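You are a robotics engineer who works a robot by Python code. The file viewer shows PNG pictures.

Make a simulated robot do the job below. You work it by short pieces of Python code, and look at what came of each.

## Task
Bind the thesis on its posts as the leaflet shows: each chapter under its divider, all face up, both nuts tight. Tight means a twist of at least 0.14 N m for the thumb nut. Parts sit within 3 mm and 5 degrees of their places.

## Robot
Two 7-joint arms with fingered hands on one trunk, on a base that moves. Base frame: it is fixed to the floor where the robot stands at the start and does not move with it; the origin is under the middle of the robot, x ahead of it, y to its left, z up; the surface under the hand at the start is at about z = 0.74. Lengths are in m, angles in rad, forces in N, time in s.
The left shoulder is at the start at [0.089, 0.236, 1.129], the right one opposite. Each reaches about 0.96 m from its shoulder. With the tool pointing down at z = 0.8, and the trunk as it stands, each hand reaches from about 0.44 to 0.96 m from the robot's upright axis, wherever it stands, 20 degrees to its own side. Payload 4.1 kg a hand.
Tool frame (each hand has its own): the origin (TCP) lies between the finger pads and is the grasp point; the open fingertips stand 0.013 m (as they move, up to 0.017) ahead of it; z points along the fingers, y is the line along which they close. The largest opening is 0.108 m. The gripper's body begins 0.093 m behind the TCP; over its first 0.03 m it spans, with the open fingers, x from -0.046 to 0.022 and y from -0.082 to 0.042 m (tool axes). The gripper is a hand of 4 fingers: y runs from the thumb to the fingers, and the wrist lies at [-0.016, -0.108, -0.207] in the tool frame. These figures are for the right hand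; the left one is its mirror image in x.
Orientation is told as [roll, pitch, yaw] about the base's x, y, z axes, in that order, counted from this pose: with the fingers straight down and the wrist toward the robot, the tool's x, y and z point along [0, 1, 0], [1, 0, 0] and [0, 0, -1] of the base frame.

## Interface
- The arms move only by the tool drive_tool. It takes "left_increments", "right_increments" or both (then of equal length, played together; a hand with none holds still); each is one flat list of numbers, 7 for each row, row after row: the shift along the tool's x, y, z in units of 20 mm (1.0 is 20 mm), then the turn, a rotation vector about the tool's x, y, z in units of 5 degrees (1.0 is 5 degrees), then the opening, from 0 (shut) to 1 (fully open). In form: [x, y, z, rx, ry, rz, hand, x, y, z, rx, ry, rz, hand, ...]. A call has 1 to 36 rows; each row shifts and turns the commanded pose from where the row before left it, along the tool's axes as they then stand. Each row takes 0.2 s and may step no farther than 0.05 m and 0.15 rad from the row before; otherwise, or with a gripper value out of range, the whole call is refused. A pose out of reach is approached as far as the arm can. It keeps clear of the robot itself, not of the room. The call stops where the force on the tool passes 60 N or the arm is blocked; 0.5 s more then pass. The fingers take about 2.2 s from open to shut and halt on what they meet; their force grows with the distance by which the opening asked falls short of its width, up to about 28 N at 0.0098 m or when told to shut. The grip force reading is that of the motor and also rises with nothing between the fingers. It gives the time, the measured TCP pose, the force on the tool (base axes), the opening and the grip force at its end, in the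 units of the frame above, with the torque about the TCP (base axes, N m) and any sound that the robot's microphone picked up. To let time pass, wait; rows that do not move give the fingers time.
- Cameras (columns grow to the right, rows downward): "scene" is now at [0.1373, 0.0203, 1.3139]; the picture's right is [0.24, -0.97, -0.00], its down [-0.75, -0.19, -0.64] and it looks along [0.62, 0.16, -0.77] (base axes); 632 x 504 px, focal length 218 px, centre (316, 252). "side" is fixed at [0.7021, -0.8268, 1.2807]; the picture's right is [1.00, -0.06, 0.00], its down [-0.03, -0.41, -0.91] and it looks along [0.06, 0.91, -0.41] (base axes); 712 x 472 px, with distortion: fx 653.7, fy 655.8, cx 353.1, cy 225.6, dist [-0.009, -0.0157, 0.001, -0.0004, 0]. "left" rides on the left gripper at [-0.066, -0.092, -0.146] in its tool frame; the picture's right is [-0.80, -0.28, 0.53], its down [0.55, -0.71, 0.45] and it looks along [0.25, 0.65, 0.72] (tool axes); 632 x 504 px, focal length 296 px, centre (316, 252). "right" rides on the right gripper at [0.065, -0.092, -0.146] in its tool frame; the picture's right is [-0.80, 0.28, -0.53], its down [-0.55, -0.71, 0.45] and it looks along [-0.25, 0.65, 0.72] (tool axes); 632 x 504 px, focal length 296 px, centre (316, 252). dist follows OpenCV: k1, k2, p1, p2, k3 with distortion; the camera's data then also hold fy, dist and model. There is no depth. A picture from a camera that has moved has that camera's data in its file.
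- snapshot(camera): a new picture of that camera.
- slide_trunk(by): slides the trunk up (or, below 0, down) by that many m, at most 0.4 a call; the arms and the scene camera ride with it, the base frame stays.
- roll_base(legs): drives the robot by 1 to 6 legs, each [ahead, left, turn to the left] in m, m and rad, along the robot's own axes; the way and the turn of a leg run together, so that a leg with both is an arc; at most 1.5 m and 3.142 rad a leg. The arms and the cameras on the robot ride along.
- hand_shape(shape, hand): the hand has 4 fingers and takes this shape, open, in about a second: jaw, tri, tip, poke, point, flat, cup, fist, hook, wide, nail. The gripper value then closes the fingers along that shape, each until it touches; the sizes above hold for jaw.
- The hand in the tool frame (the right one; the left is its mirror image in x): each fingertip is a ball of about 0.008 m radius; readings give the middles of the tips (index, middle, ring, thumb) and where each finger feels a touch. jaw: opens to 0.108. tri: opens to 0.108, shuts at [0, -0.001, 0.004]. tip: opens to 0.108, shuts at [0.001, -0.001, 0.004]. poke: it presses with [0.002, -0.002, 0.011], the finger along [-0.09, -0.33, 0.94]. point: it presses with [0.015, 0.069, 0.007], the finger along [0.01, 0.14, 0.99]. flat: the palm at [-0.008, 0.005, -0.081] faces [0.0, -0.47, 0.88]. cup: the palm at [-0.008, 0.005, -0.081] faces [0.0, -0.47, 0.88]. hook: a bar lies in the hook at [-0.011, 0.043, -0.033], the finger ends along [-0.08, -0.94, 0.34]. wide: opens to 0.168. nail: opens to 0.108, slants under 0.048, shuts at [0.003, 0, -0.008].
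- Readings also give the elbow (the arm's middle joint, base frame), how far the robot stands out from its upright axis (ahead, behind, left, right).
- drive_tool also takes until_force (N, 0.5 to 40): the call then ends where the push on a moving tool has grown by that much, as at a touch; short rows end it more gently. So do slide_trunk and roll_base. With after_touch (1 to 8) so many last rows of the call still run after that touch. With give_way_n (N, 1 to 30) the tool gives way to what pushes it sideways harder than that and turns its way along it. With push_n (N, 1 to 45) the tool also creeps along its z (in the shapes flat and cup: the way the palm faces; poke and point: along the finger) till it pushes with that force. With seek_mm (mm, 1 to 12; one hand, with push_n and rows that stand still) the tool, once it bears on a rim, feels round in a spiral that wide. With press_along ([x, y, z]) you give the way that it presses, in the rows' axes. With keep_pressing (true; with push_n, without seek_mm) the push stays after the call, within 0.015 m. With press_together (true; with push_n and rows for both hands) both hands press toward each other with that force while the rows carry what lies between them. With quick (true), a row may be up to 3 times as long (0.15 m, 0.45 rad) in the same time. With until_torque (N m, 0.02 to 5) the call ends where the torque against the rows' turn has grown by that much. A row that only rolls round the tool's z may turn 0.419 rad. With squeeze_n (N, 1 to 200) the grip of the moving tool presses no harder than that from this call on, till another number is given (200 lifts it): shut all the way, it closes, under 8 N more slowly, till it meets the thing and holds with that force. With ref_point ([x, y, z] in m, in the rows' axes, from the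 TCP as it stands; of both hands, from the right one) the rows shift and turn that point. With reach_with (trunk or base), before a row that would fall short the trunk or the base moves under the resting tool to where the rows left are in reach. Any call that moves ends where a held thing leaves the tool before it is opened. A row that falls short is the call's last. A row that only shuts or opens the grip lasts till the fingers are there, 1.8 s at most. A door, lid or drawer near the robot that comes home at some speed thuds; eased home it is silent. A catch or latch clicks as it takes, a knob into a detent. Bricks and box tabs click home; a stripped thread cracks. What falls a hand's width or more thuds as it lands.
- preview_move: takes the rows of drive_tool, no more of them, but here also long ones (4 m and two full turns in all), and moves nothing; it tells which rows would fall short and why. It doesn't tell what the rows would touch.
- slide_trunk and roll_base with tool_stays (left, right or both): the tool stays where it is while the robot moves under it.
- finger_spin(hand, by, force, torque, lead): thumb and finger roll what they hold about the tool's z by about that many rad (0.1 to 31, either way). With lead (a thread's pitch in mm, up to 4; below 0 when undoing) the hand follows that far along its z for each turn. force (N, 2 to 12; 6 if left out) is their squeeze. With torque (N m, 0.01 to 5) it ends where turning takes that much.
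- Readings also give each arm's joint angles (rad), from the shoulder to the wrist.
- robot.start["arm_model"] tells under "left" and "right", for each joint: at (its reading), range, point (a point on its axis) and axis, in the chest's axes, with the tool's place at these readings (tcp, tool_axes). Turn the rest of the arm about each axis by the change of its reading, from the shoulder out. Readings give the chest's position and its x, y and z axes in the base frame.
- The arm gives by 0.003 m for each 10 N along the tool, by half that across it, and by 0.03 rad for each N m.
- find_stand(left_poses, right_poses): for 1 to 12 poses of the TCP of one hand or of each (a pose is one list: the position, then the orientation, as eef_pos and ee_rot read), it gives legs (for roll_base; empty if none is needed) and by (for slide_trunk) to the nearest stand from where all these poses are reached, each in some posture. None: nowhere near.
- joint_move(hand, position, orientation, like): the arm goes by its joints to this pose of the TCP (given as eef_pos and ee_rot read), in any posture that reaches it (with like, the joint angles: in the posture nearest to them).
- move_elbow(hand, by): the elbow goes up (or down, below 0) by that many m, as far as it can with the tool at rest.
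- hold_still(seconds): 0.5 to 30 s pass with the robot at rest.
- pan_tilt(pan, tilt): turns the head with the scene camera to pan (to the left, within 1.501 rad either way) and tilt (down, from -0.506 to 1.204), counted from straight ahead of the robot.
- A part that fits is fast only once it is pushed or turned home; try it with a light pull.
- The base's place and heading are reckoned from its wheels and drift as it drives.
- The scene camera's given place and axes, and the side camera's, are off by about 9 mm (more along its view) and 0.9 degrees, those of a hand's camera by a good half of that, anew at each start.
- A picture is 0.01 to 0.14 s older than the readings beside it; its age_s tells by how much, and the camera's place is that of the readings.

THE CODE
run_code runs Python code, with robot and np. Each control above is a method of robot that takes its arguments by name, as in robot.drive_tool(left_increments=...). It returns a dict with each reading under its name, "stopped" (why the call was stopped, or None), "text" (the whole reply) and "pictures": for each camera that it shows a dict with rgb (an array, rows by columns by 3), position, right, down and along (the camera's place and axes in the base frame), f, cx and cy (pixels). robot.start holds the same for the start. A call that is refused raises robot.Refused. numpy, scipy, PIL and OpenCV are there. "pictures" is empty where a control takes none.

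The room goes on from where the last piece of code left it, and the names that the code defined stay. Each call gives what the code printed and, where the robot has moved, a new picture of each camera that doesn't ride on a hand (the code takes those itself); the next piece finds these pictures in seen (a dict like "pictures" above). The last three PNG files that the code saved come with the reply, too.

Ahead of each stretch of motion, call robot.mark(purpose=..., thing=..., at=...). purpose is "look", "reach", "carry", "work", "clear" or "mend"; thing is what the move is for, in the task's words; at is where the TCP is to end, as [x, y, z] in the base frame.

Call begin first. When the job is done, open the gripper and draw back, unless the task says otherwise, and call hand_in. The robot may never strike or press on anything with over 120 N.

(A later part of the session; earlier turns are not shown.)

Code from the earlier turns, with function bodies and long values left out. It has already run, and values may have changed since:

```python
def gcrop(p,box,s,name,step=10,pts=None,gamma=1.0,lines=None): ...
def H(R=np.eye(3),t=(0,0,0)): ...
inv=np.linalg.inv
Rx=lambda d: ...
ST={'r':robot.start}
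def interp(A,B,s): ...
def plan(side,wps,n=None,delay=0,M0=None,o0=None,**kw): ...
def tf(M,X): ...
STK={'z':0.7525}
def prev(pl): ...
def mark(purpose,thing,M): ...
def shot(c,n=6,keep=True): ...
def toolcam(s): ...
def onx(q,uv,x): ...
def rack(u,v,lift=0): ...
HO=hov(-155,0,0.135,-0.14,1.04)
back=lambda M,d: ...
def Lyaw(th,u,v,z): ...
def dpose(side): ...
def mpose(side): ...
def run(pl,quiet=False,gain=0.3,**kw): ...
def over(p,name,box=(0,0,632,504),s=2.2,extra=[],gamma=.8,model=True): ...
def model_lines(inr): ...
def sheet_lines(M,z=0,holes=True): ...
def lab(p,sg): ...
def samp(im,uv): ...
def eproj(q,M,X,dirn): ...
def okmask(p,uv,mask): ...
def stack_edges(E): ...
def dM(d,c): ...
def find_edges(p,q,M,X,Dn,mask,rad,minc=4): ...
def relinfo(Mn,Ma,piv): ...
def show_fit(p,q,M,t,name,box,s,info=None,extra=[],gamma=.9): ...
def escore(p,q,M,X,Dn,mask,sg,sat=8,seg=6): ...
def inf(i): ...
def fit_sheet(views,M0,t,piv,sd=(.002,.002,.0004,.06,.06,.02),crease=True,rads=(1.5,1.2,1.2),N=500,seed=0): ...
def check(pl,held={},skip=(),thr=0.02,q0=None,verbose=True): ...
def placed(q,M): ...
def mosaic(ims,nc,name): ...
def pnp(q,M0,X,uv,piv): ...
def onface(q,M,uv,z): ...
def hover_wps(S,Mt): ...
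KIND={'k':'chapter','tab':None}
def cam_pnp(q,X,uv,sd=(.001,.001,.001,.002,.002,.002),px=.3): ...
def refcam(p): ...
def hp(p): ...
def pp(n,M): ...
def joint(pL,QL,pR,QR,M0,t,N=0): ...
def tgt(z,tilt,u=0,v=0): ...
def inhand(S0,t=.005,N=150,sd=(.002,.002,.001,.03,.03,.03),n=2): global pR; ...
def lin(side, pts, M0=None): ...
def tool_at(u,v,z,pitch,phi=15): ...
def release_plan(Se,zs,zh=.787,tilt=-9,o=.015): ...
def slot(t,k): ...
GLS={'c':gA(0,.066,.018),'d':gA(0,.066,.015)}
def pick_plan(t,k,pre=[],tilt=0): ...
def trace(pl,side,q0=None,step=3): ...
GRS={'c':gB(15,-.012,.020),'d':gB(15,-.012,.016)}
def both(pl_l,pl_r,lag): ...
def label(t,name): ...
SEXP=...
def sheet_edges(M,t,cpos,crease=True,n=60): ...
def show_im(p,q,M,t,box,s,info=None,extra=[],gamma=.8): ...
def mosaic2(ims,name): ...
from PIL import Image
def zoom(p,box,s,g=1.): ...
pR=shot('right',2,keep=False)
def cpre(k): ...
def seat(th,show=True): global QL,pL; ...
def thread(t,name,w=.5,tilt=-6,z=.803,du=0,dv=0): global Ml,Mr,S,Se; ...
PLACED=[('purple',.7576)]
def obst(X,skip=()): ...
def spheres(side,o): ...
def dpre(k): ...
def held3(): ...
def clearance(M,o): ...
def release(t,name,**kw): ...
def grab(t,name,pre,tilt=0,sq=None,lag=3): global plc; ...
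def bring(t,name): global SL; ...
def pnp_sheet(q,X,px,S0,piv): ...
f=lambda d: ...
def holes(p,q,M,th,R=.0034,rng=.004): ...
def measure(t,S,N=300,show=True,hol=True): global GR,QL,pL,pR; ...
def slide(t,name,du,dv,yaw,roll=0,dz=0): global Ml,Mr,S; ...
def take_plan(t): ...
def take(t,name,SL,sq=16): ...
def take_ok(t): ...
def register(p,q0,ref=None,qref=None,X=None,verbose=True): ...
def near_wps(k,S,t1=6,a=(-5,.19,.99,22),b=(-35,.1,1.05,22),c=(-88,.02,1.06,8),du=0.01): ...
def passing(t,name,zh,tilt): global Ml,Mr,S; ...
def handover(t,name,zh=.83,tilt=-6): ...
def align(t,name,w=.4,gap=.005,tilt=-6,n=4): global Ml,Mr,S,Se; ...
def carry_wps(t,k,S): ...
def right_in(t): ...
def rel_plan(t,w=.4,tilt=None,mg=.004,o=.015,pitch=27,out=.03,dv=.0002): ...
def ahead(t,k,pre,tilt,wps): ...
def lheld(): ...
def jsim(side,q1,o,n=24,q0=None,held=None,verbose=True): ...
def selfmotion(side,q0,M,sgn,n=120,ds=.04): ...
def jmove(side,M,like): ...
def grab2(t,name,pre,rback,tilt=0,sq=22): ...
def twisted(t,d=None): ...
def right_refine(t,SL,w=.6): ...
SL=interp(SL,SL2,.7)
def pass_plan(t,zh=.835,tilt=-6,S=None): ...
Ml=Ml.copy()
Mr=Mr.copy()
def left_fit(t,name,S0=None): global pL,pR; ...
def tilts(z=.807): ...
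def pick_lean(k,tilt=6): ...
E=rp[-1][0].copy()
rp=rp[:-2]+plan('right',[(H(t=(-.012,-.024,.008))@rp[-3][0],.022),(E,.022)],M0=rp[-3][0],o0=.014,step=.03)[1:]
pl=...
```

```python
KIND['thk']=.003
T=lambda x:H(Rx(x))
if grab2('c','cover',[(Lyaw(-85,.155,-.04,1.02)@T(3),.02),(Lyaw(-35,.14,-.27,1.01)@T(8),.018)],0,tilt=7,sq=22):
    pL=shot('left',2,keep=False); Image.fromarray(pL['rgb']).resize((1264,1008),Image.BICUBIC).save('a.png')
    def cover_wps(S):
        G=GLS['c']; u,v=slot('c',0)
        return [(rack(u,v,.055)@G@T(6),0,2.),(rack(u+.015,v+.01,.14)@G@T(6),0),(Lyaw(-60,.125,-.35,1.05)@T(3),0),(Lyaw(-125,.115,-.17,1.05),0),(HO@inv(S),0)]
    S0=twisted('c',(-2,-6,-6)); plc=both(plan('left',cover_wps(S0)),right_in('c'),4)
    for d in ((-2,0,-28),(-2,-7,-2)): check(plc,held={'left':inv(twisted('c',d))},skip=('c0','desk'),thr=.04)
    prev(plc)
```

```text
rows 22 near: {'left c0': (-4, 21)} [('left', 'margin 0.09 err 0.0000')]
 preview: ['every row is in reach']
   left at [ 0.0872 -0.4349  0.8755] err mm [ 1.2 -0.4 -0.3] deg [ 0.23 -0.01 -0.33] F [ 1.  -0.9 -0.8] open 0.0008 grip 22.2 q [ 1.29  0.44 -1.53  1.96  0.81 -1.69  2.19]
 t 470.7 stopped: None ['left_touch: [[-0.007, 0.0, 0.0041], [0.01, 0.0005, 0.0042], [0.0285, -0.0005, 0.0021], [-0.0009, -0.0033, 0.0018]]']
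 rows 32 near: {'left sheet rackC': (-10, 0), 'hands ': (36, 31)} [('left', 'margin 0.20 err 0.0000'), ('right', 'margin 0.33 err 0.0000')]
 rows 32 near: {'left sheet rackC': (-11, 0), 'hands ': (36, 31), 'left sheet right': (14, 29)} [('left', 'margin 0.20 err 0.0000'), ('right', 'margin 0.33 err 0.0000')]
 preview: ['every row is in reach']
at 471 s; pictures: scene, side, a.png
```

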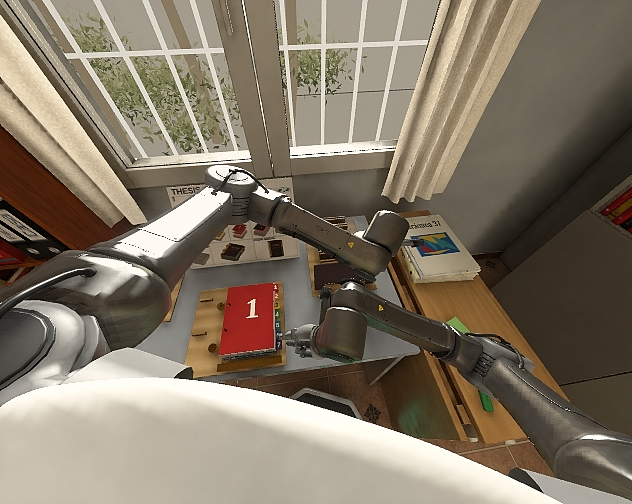

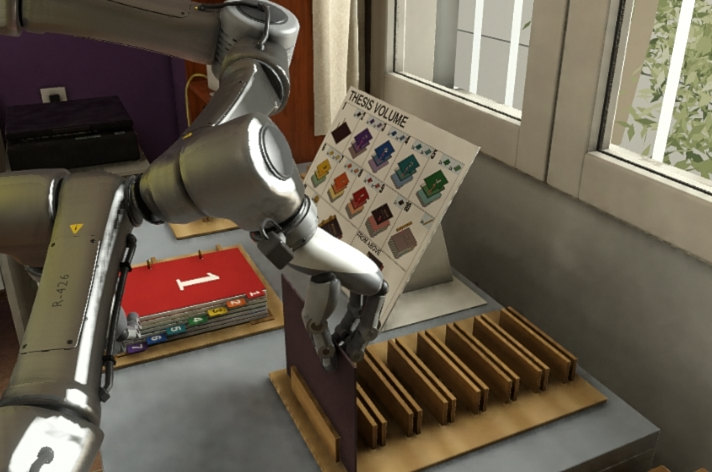

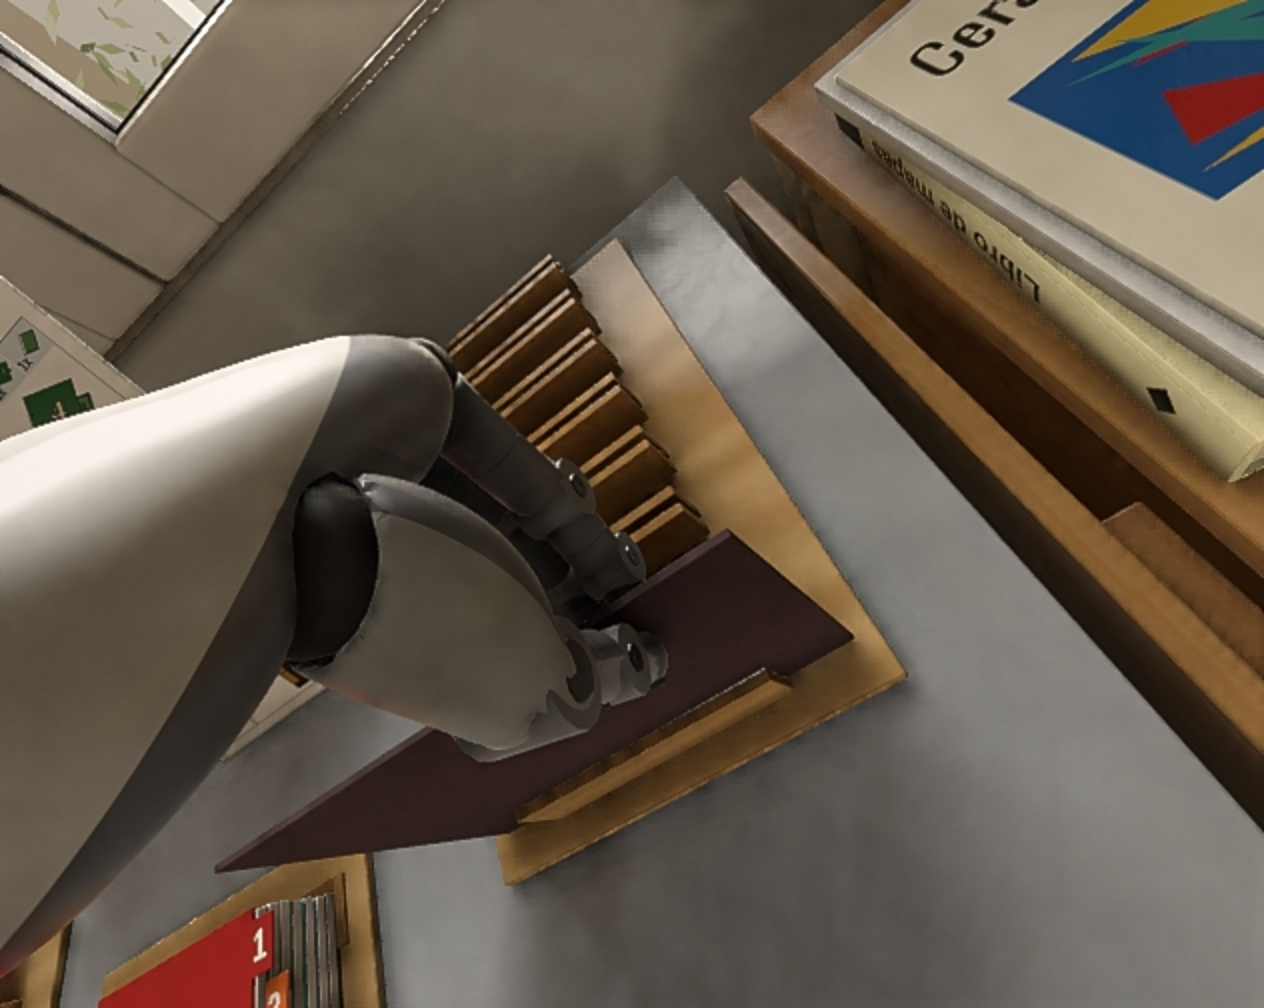

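```python
import inspect
bring('c','cover')
```

```text
left at [ 0.1097 -0.0892  1.0188] err mm [-1.7  0.1 -0.7] deg [0.41 0.12 0.35] F [ 0.5 -0.7 -1.4] open 0.001 grip 22.1 q [ 1.18  1.46 -1.08  2.09  2.36 -1.43 -1.63]
   right at [ 0.1466 -0.1632  1.0723] err mm [0.7 0.1 1.1] deg [-0.07 -0.1  -0.09] F [ 0.3  1.3 -0.1] open 0.0262 grip 0.1 q [ 1.49  0.32 -1.05  1.51 -1.88  1.13 -2.39]
 t 478.4 stopped: None ['left_touch: [[-0.0088, 0.0005, 0.0038], [0.0095, -0.0013, 0.0034], [0.0273, -0.002, -0.0004], [-0.0006, -0.0034, 0.0026]]']
 left in hand pivot shift mm [-2.   0.4 -2.9] rot deg [ -2.06  -2.77 -13.38] {'n': 273, 'inl': 267, 'rms': 0.24, 'score': 0.688}
at 478 s; pictures: scene, side, a.png, b.png
```

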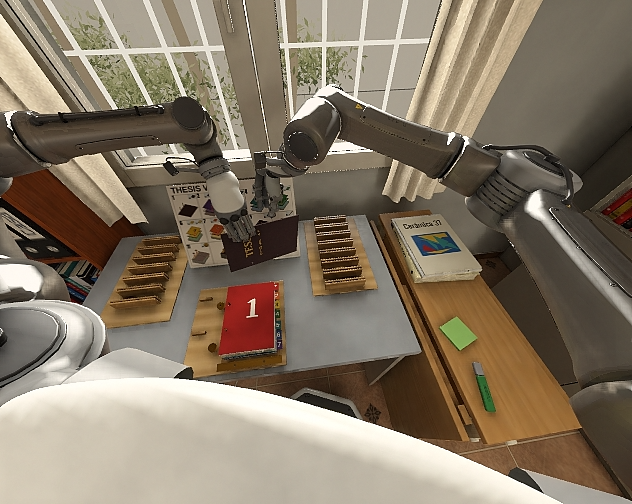

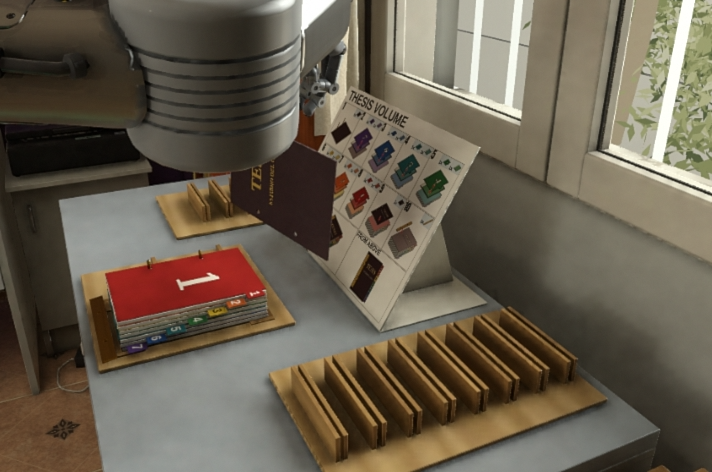

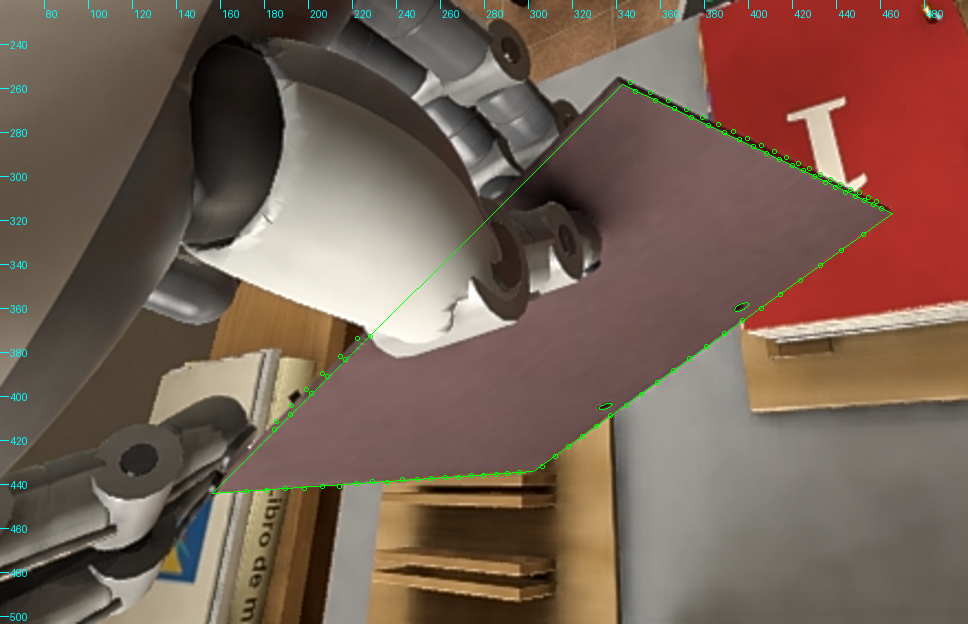

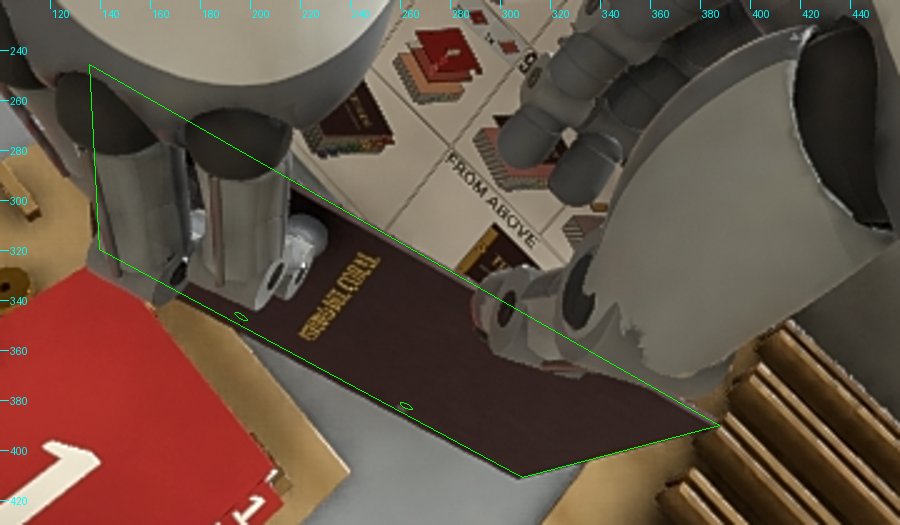

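```python
SL2,d=right_refine('c',SL)
SEXP['c']=inv(GRS['c'])@dM(np.r_[0,.003,.001,np.radians([-6,1,-1])],GRS['c'][:3,3])
print(take_ok('c'))
```

```text
right cam shift at grip mm [1.1 0.4 1.7] [ 0.08 -0.37 -0.08] {'n': 142, 'inl': 133, 'rms': 0.23, 'score': 0.647}
 rows 7 near: {'hands ': (23, 6), 'left sheet right': (1, 6)} [('right', 'margin 0.61 err 0.0000')]
 preview: ['every row is in reach']
True
at 478 s; pictures: scene, side, b.png
```

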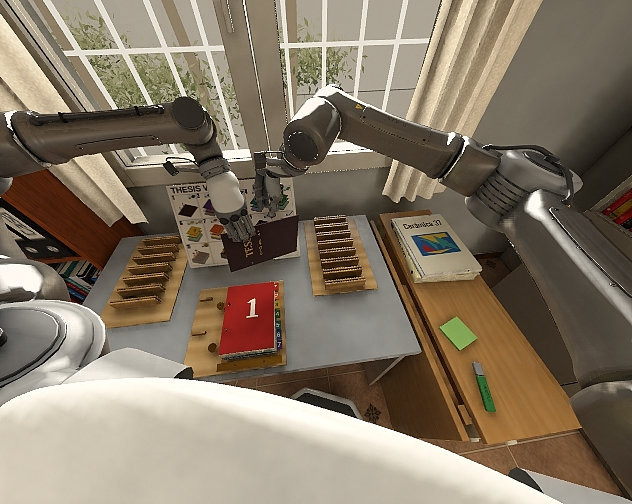

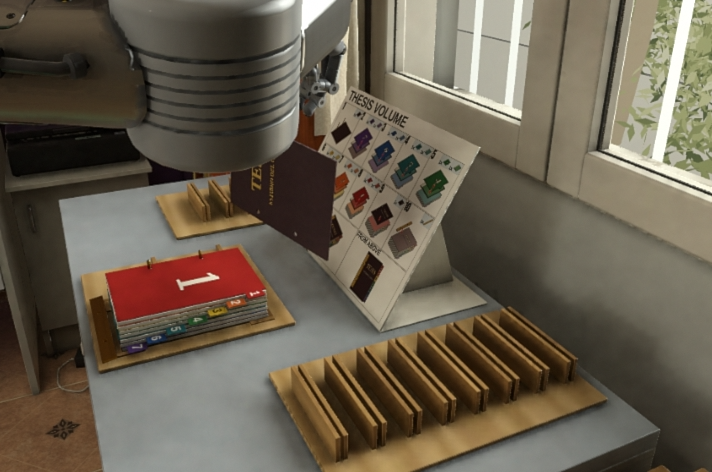

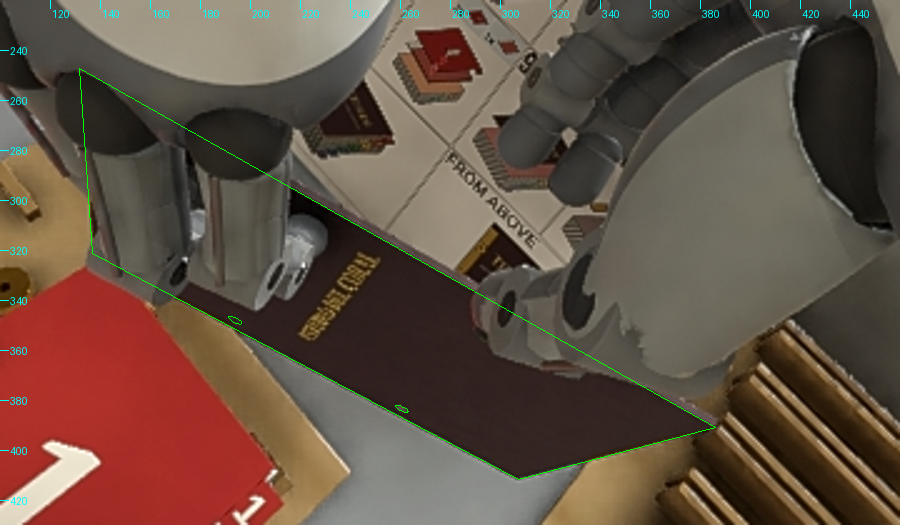

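```python
SL=SL2
SEXP['c']=inv(GRS['c'])@dM(np.r_[0,.003,.001,np.radians([-8,1,-1])],GRS['c'][:3,3])
handover('c','cover',.841,-12.5)
```

```text
rows 7 near: {'hands ': (22, 6), 'left sheet right': (1, 6)} [('right', 'margin 0.61 err 0.0000')]
 preview: ['every row is in reach']
   right at [ 0.138  -0.1536  1.0098] err mm [-0.1 -1.1 -0.7] deg [-0.01 -0.19  0.18] F [ 0.6 -0.6 -0.7] open 0.0068 grip 16.1 q [ 1.33  0.3  -1.07  1.54 -1.97  1.01 -2.31]
 t 481.6 stopped: None ['left_touch: [[-0.0076, 0.0002, 0.0035], [0.01, -0.0001, 0.0029], [0.0272, -0.0027, 0.0005], [-0.001, -0.0039, 0.0024]]', 'right_touch: [[0.009, 0.002, 0.0014], [-0.0099, 0.0011, 0.0024], -, [0.0014, -0.0007, 0.0017]]']
 held True
 rows 26 near: {'right sheet left': (8, 4)} [('left', 'margin 0.38 err 0.0000'), ('right', 'margin 0.62 err 0.0000')]
 preview: ['every row is in reach']
   left at [0.1498 0.0457 0.9988] err mm [-0.2  0.7 -1.2] deg [-0.05  0.03 -0.22] F [ 0.3 -0.3 -0.4] open 0.0221 grip 0.0 q [ 0.98  1.78 -1.11  2.    2.4  -1.17 -1.43]
   right at [-0.0131 -0.1151  0.8642] err mm [-1.2  1.2 -1.1] deg [-0.21 -0.03  0.12] F [ 0.6  0.1 -0.7] open 0.0048 grip 15.9 q [ 0.52  0.25 -0.98  1.84 -2.18  1.07 -0.54]
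 t 488.3 stopped: None ['right_touch: [[0.0094, 0.0016, 0.0033], [-0.0078, -0.0011, 0.0041], -, [0.0002, -0.0024, 0.0005]]']
 in hand pivot shift mm [-0.8 -1.8  1.8] rot deg [-1.92 10.1   1.55] {'n': 254, 'inl': 220, 'rms': 0.32, 'score': 0.709}
 reg 10 [ 0.9 -0.6 -0.2  0.3  1.1 -0.8] 0.11
 right holes mid mm [ -7.36  -2.39 850.55] rot deg [-6.65  9.27  2.32]
 left holes mid mm [ -6.02  -0.94 850.08] rot deg [-6.28  9.46  2.09]
  {'n': 221, 'inl': 213, 'rms': 0.27, 'score': 0.656}
 holes near [-45.45  -1.47 856.63] far [ 33.15   0.77 843.52] mid [ -6.15  -0.35 850.07] yaw 1.63
{-9: (-8.1, -9.5), -10: (-5.7, -8.7), -11: (-3.3, -6.3), -12: (-0.9, -3.9), -13: (1.3, -1.5), -14: (3.2, 0.8), -15: (5.2, 3.2)}
at 488 s; pictures: scene, side, a.png
```

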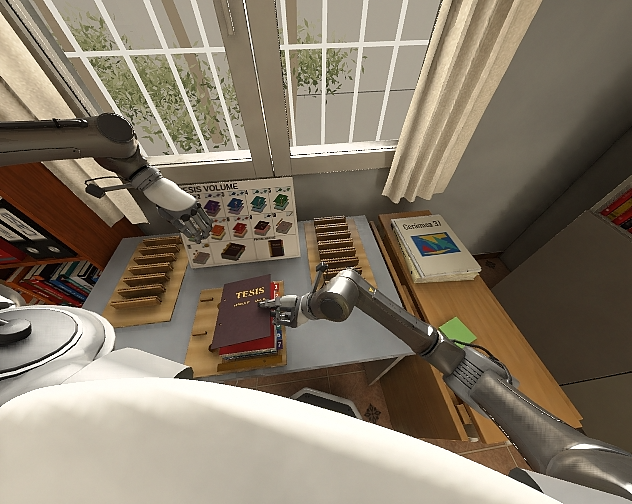

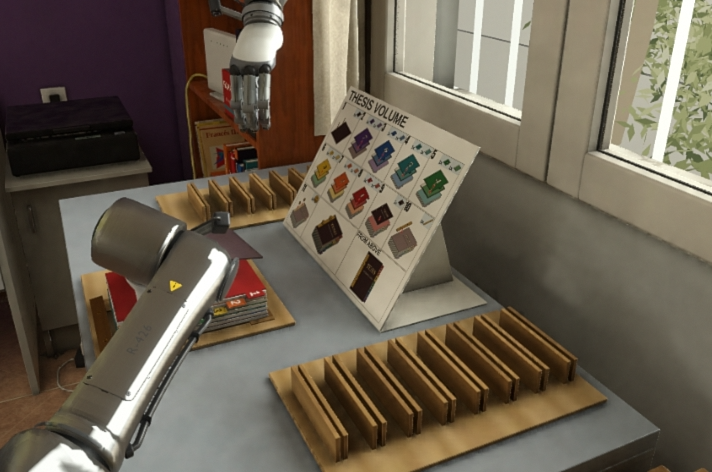

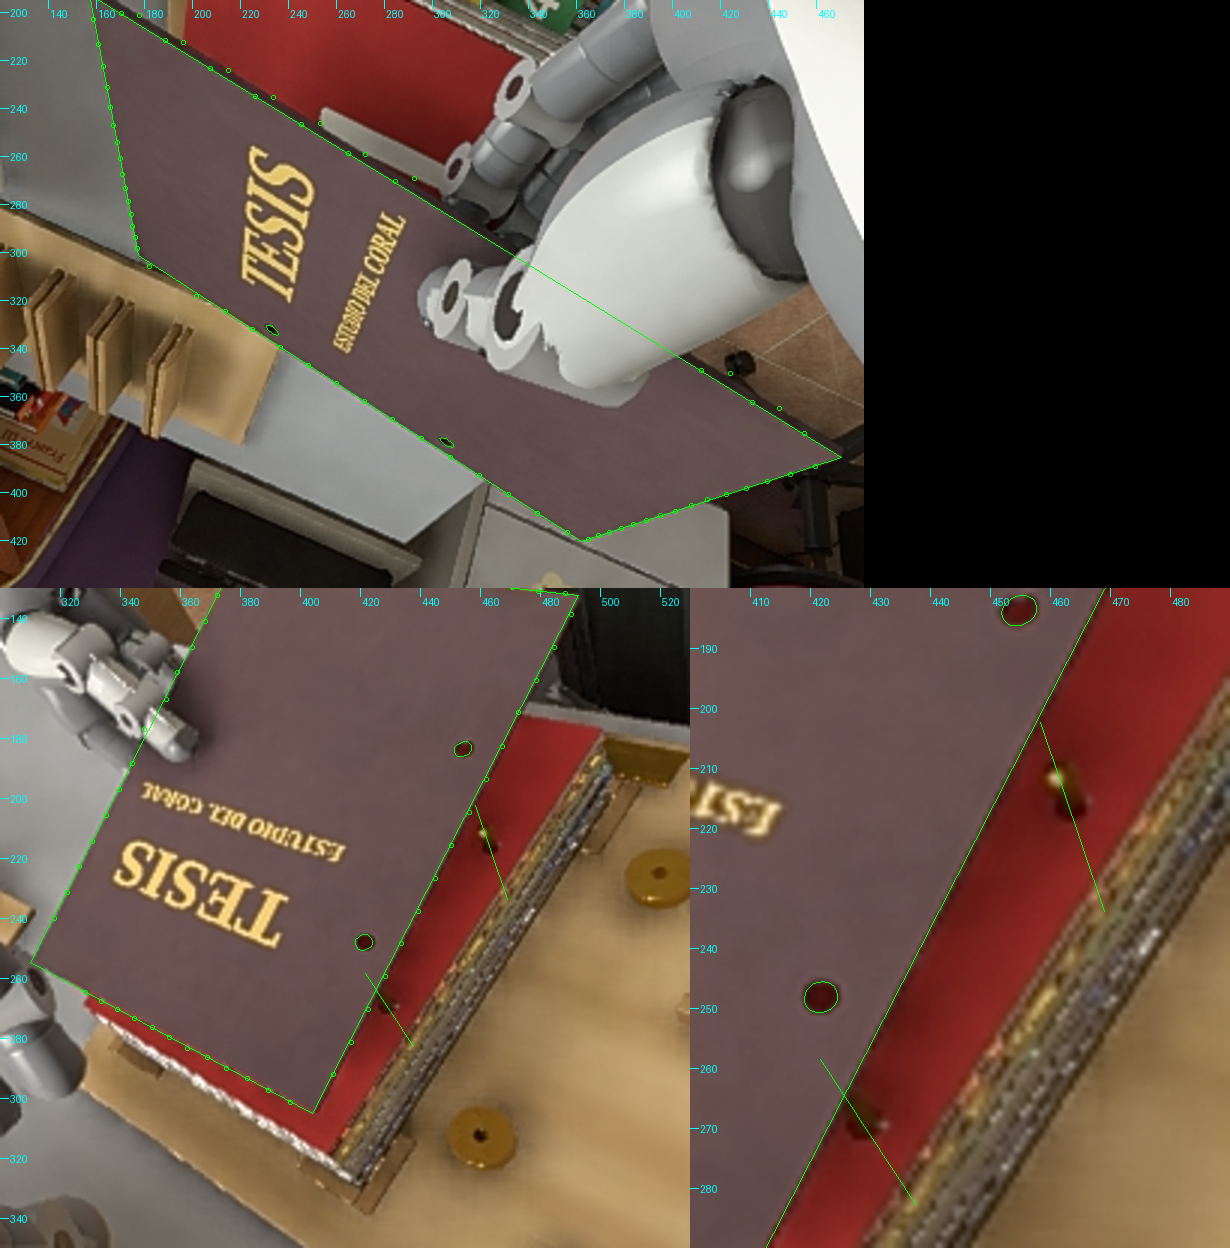

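```python
Se=inv(dpose('right'))@interp(Ml,Mr,.4)
for z in (.821,.812,.810,.8075):
    print(z,[(tl,round(clearance(tgt(z,tl)@inv(Se),.005)[0]*1000,1),clearance(tgt(z,tl)@inv(Se),.005)[1]) for tl in (-11,-13,-15,-17,-19)])
M=tgt(.8075,-15)@inv(Se); sp=spheres('right',.005); X=tf(M,sp[:,:3]); ob=obst(X)
for k in ('stack','board','desk','tab 1' if 'tab 1' in ob else 'stack'):
    d=ob[k]-sp[:,3]; i=np.argsort(d)[:3]; print(k,[(round(d[j]*1000,1),sp[j].round(4),X[j].round(4)) for j in i])
print(M, list(ob.keys()))
print(ST['r']['text'])
```

```text
0.821 [(-11, np.float64(8.6), 'stack'), (-13, np.float64(13.2), 'stack'), (-15, np.float64(18.0), 'stack'), (-17, np.float64(22.8), 'stack'), (-19, np.float64(27.6), 'stack')]
0.812 [(-11, np.float64(1.2), 'stack'), (-13, np.float64(5.2), 'stack'), (-15, np.float64(9.6), 'stack'), (-17, np.float64(14.1), 'stack'), (-19, np.float64(18.8), 'stack')]
0.81 [(-11, np.float64(-0.3), 'stack'), (-13, np.float64(3.5), 'stack'), (-15, np.float64(7.8), 'stack'), (-17, np.float64(12.3), 'stack'), (-19, np.float64(16.9), 'stack')]
0.8075 [(-11, np.float64(-2.8), 'stack'), (-13, np.float64(1.7), 'stack'), (-15, np.float64(5.6), 'stack'), (-17, np.float64(9.9), 'stack'), (-19, np.float64(14.5), 'stack')]
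stack [(np.float64(5.6), array([-0.01  ,  0.0291, -0.0307,  0.0097]), array([-0.0242, -0.1445,  0.8126])), (np.float64(6.7), array([-0.01  ,  0.0245, -0.0226,  0.0093]), array([-0.0227, -0.1358,  0.8156])), (np.float64(9.6), array([-0.01  ,  0.0339, -0.039 ,  0.01  ]), array([-0.0256, -0.1535,  0.8094]))]
board [(np.float64(51.9), array([-0.01  ,  0.0339, -0.039 ,  0.01  ]), array([-0.0256, -0.1535,  0.8094])), (np.float64(55.4), array([-0.01  ,  0.0291, -0.0307,  0.0097]), array([-0.0242, -0.1445,  0.8126])), (np.float64(56.7), array([ 0.011 ,  0.0339, -0.039 ,  0.01  ]), array([-0.0058, -0.1584,  0.8142]))]
desk [(np.float64(58.2), array([-0.01  ,  0.0339, -0.039 ,  0.01  ]), array([-0.0256, -0.1535,  0.8094])), (np.float64(61.7), array([-0.01  ,  0.0291, -0.0307,  0.0097]), array([-0.0242, -0.1445,  0.8126])), (np.float64(63.0), array([ 0.011 ,  0.0339, -0.039 ,  0.01  ]), array([-0.0058, -0.1584,  0.8142]))]
stack [(np.float64(5.6), array([-0.01  ,  0.0291, -0.0307,  0.0097]), array([-0.0242, -0.1445,  0.8126])), (np.float64(6.7), array([-0.01  ,  0.0245, -0.0226,  0.0093]), array([-0.0227, -0.1358,  0.8156])), (np.float64(9.6), array([-0.01  ,  0.0339, -0.039 ,  0.01  ]), array([-0.0256, -0.1535,  0.8094]))]
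[[ 0.9442  0.1773  0.2775 -0.0114]
 [-0.2355 -0.2255  0.9454 -0.1113]
 [ 0.2301 -0.958  -0.1712  0.8375]
 [ 0.      0.      0.      1.    ]] ['desk', 'board', 'stack', 'window', 'shelf', 'curtainL', 'curtainR', 'cab', 'leaflet', 'rackC', 'rackD', 'post-1', 'post1', 'tab purple', 'tab blue', 'tab teal', 'tab green', 'tab yellow', 'tab orange', 'tab red']
time_s: 488.3
left_eef_pos: [0.6065, 0.1967, 0.9988]
left_ee_rot: [0.0, -0.001, -1.688]
left_wrist_force: [0.4, -0.2, -0.4]
left_torque: [0.0, -0.02, 0.04]
left_opening: 0.0221
left_grasp_force: 0.0
left_shape: jaw
left_fingertips: [[-0.0083, 0.0178, 0.0048], [0.0101, 0.0182, 0.0039], [0.0284, 0.018, 0.0002], [0.0013, -0.0184, 0.0036]]
left_joint angles: [0.981, 1.784, -1.108, 2.005, 2.398, -1.169, -1.433]
left_elbow: [0.3154, 0.3676, 1.3214]
right_eef_pos: [0.5139, -0.0126, 0.8642]
right_ee_rot: [0.444, 1.487, -0.992]
right_wrist_force: [0.5, 0.3, -0.7]
right_torque: [-0.04, -0.03, 0.04]
right_opening: 0.0048
right_grasp_force: 15.9
right_shape: tri
right_fingertips: [[0.0083, 0.0067, 0.0022], [-0.0092, 0.0048, 0.004], [-0.0266, -0.0043, -0.0703], [0.0011, -0.0078, 0.0015]]
right_touch: [[0.0094, 0.0016, 0.0033], [-0.0078, -0.0011, 0.0041], -, [0.0002, -0.0024, 0.0005]]
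right_joint angles: [0.517, 0.253, -0.977, 1.836, -2.178, 1.073, -0.541]
right_elbow: [0.4509, -0.5265, 0.9034]
left joints allow a turn about the tool's z of: [2.443, -0.873]
right joints allow a turn about the tool's z of: [6.283, -3.491]
trunk travel left (down, up): [-0.726, 0.214]
robot x, y, heading: [0.1683, -0.2377, 0.0]
stands out: [0.514, 0.289, 0.686, 0.358]
chest position: [0.1715, -0.2334, 1.221]
chest axes: [[1.0, -0.0004, -0.003], [0.0004, 1.0, -0.0021], [0.003, 0.0021, 1.0]]
head pan, tilt: [0.248, 0.876]
at 488 s; pictures: none, as the robot has not moved
```

```python
align('c','cover',w=.3,gap=.0085,tilt=-15,n=6)
```

```text
right at [-0.0127 -0.1104  0.8537] err mm [-1.3  1.1 -0.1] deg [ 0.22 -0.06 -0.07] F [ 0.3  0.3 -0.3] open 0.004 grip 16.2 q [ 0.54  0.24 -1.03  1.91 -2.44  1.12 -0.46]
 t 490.4 stopped: None ['right_touch: [[0.0089, 0.0021, 0.0037], [-0.0072, -0.0007, 0.0039], -, [0.0003, -0.0019, 0.0011]]']
 in hand pivot shift mm [-0.6 -1.5  1.9] rot deg [-4.51 10.64  2.05] {'n': 258, 'inl': 214, 'rms': 0.32, 'score': 0.724}
 reg 9 [ 0.9 -0.6 -0.2  0.3  1.1 -0.9] 0.09
 right holes mid mm [ -0.95  -2.16 820.43] rot deg [-17.59   0.5    0.15]
 left holes mid mm [  1.21   0.03 820.08] rot deg [-17.3    0.77  -0.12]
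  {'n': 220, 'inl': 183, 'rms': 0.35, 'score': 0.713}
 holes near [-39.14  -0.09 820.39] far [ 40.52  -0.38 819.58] mid [  0.69  -0.23 819.99] yaw -0.21
at 490 s; pictures: scene, side, a.png
```

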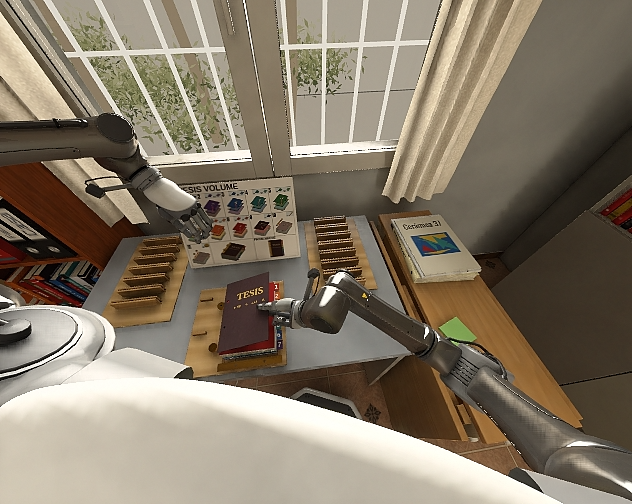

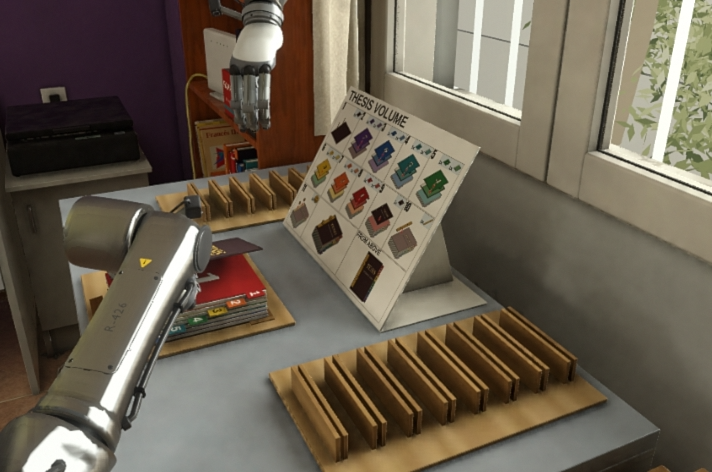

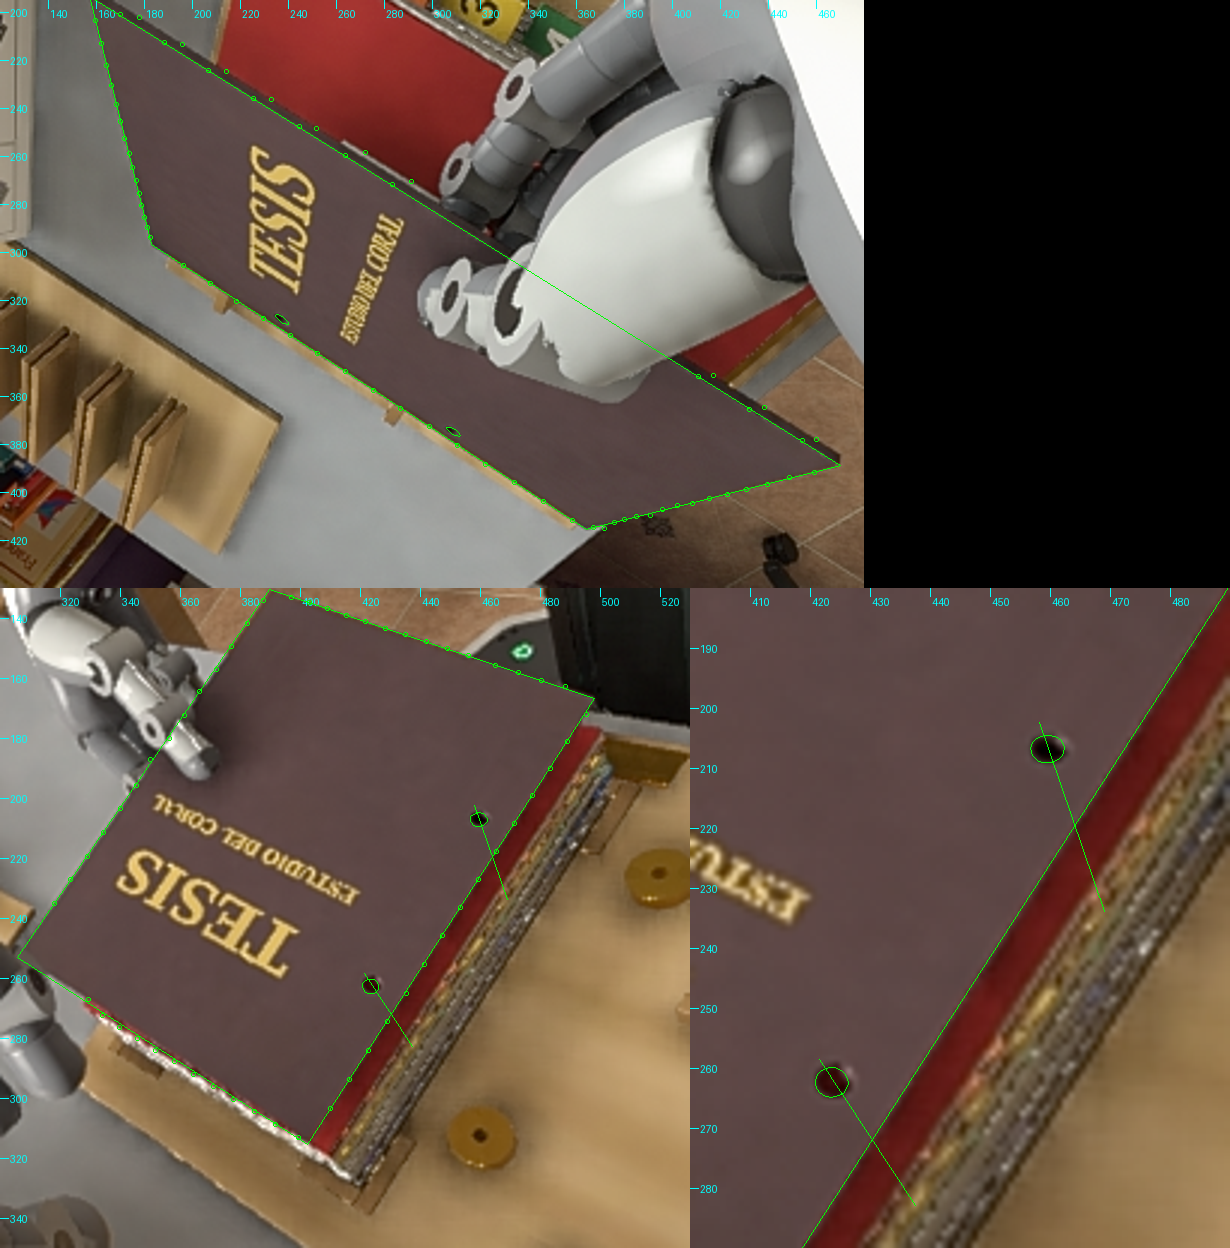

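```python
print(tilts(.8085))
thread('c','cover',w=.25,z=.8085,tilt=-14.5,du=.0002,dv=.0001)
```

```text
{-9: (-9.0, -10.3), -10: (-6.6, -9.7), -11: (-4.3, -7.3), -12: (-1.9, -4.9), -13: (-0.1, -2.6), -14: (1.7, -0.2), -15: (3.7, 2.1)}
   right at [-0.0111 -0.1114  0.836 ] err mm [ 0.7  1.  -0.3] deg [-0.01  0.26 -0.37] F [ 0.1 -1.2  1.8] open 0.0024 grip 16.9 q [ 0.49  0.26 -1.04  1.86 -2.41  1.01 -0.53]
 t 492.5 stopped: None ['right_touch: [[0.0089, 0.0046, 0.0024], [-0.006, -0.0004, 0.0087], -, [0.0009, 0.0, 0.0005]]']
 in hand pivot shift mm [-1.  -0.4  0.2] rot deg [10.4  10.23  3.65] {'n': 253, 'inl': 234, 'rms': 0.27, 'score': 0.695}
 reg 10 [ 0.8 -0.7 -0.1  0.6  1.2 -0.5] 0.11
 right holes mid mm [ -7.62   3.92 835.75] rot deg [ 0.   -0.29  3.18]
 left holes mid mm [ -5.4    4.47 835.06] rot deg [ 0.43 -0.12  2.91]
  {'n': 229, 'inl': 207, 'rms': 0.31, 'score': 0.677}
 holes near [-44.63   3.37 835.27] far [ 34.84   7.48 835.56] mid [ -4.89   5.43 835.41] yaw 2.96
at 492 s; pictures: scene, side, a.png
```

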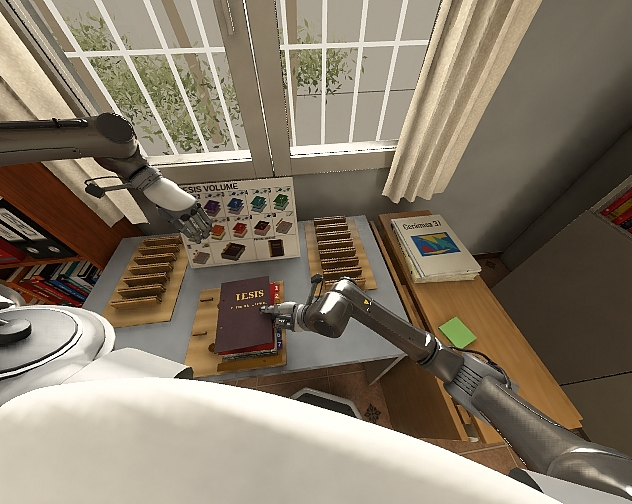

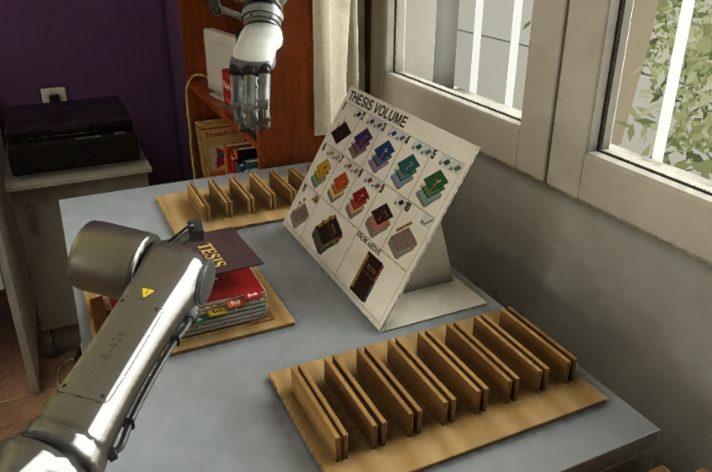

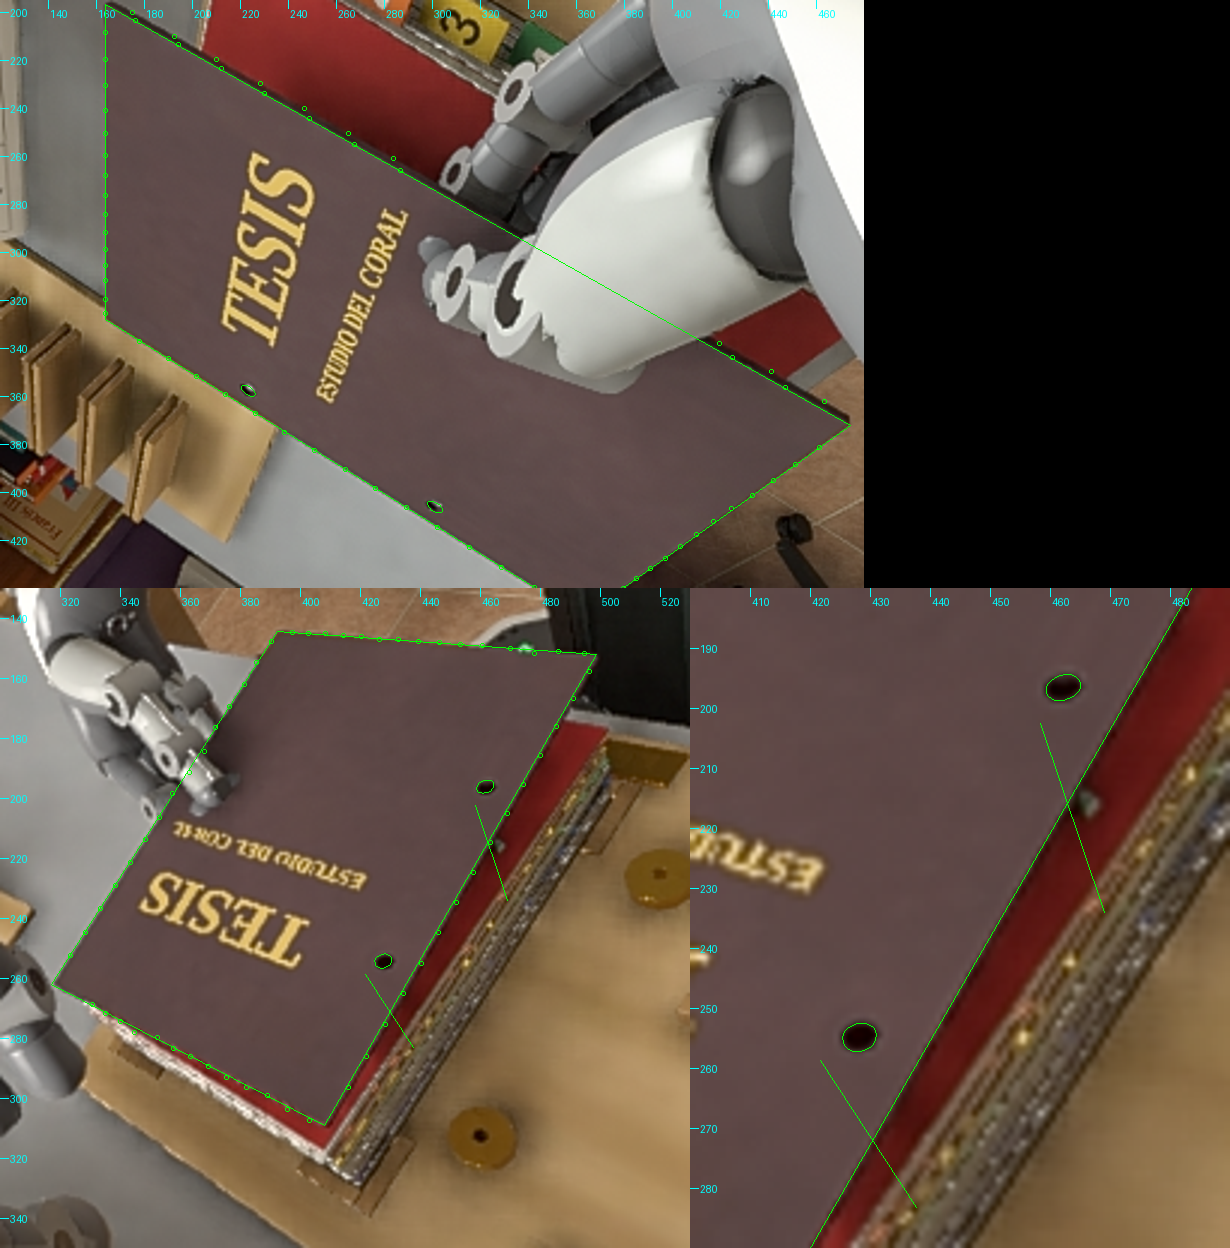

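```python
print(ST['r']['right_fingertips'],ST['r']['right_touch'],ST['r']['right_wrist_force'],ST['r']['right_torque'])
a=gcrop(pR,(260,220,380,350),7,None,20); b=gcrop(pL,(300,130,400,230),8,None,20)
mosaic2([a,b],'a.png')
M=dpose('right'); print(clearance(M,.0024))
ps=shot('scene',4,keep=False); gcrop(ps,(200,260,340,380),7,'b.png',20)
p2=shot('side',4,keep=False); gcrop(p2,(150,200,300,350),6,'c.png',20)
```

```text
[[0.0075, 0.0059, 0.0023], [-0.0092, 0.0034, 0.0027], [-0.0266, -0.0043, -0.0703], [0.0026, -0.0039, 0.0003]] [[0.0089, 0.0046, 0.0024], [-0.006, -0.0004, 0.0087], None, [0.0009, 0.0, 0.0005]] [0.5, -1.1, 1.8] [-0.16, -0.04, 0.02]
Traceback (most recent call last):
  File "code173", line 3, in <module>
    mosaic2([a,b],'a.png')
    ~~~~~~~^^^^^^^^^^^^^^^
  File "code64", line 45, in mosaic2
    a,b,c=ims; o=Image.new('RGB',(max(a.width,b.width+c.width),a.height+max(b.height,c.height))); o.paste(a,(0,0)); o.paste(b,(0,a.height)); o.paste(c,(b.width,a.height)); o.save(name)
    ^^^^^
ValueError: not enough values to unpack (expected 3, got 2)
at 492 s; pictures: none, as the robot has not moved
```

```python
def row(ims,name):
    o=Image.new('RGB',(sum(i.width for i in ims),max(i.height for i in ims))); x=0
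    for i in ims: o.paste(i,(x,0)); x+=i.width
    o.save(name)
row([a,b],'a.png')
M=dpose('right'); print(clearance(M,.0024))
ps=shot('scene',4,keep=False); gcrop(ps,(200,260,340,380),7,'b.png',20)
p2=shot('side',4,keep=False); gcrop(p2,(150,200,300,350),6,'c.png',20)
```

```text
(np.float64(0.0033109126031054155), 'stack')
at 492 s; pictures: a.png, b.png, c.png
```

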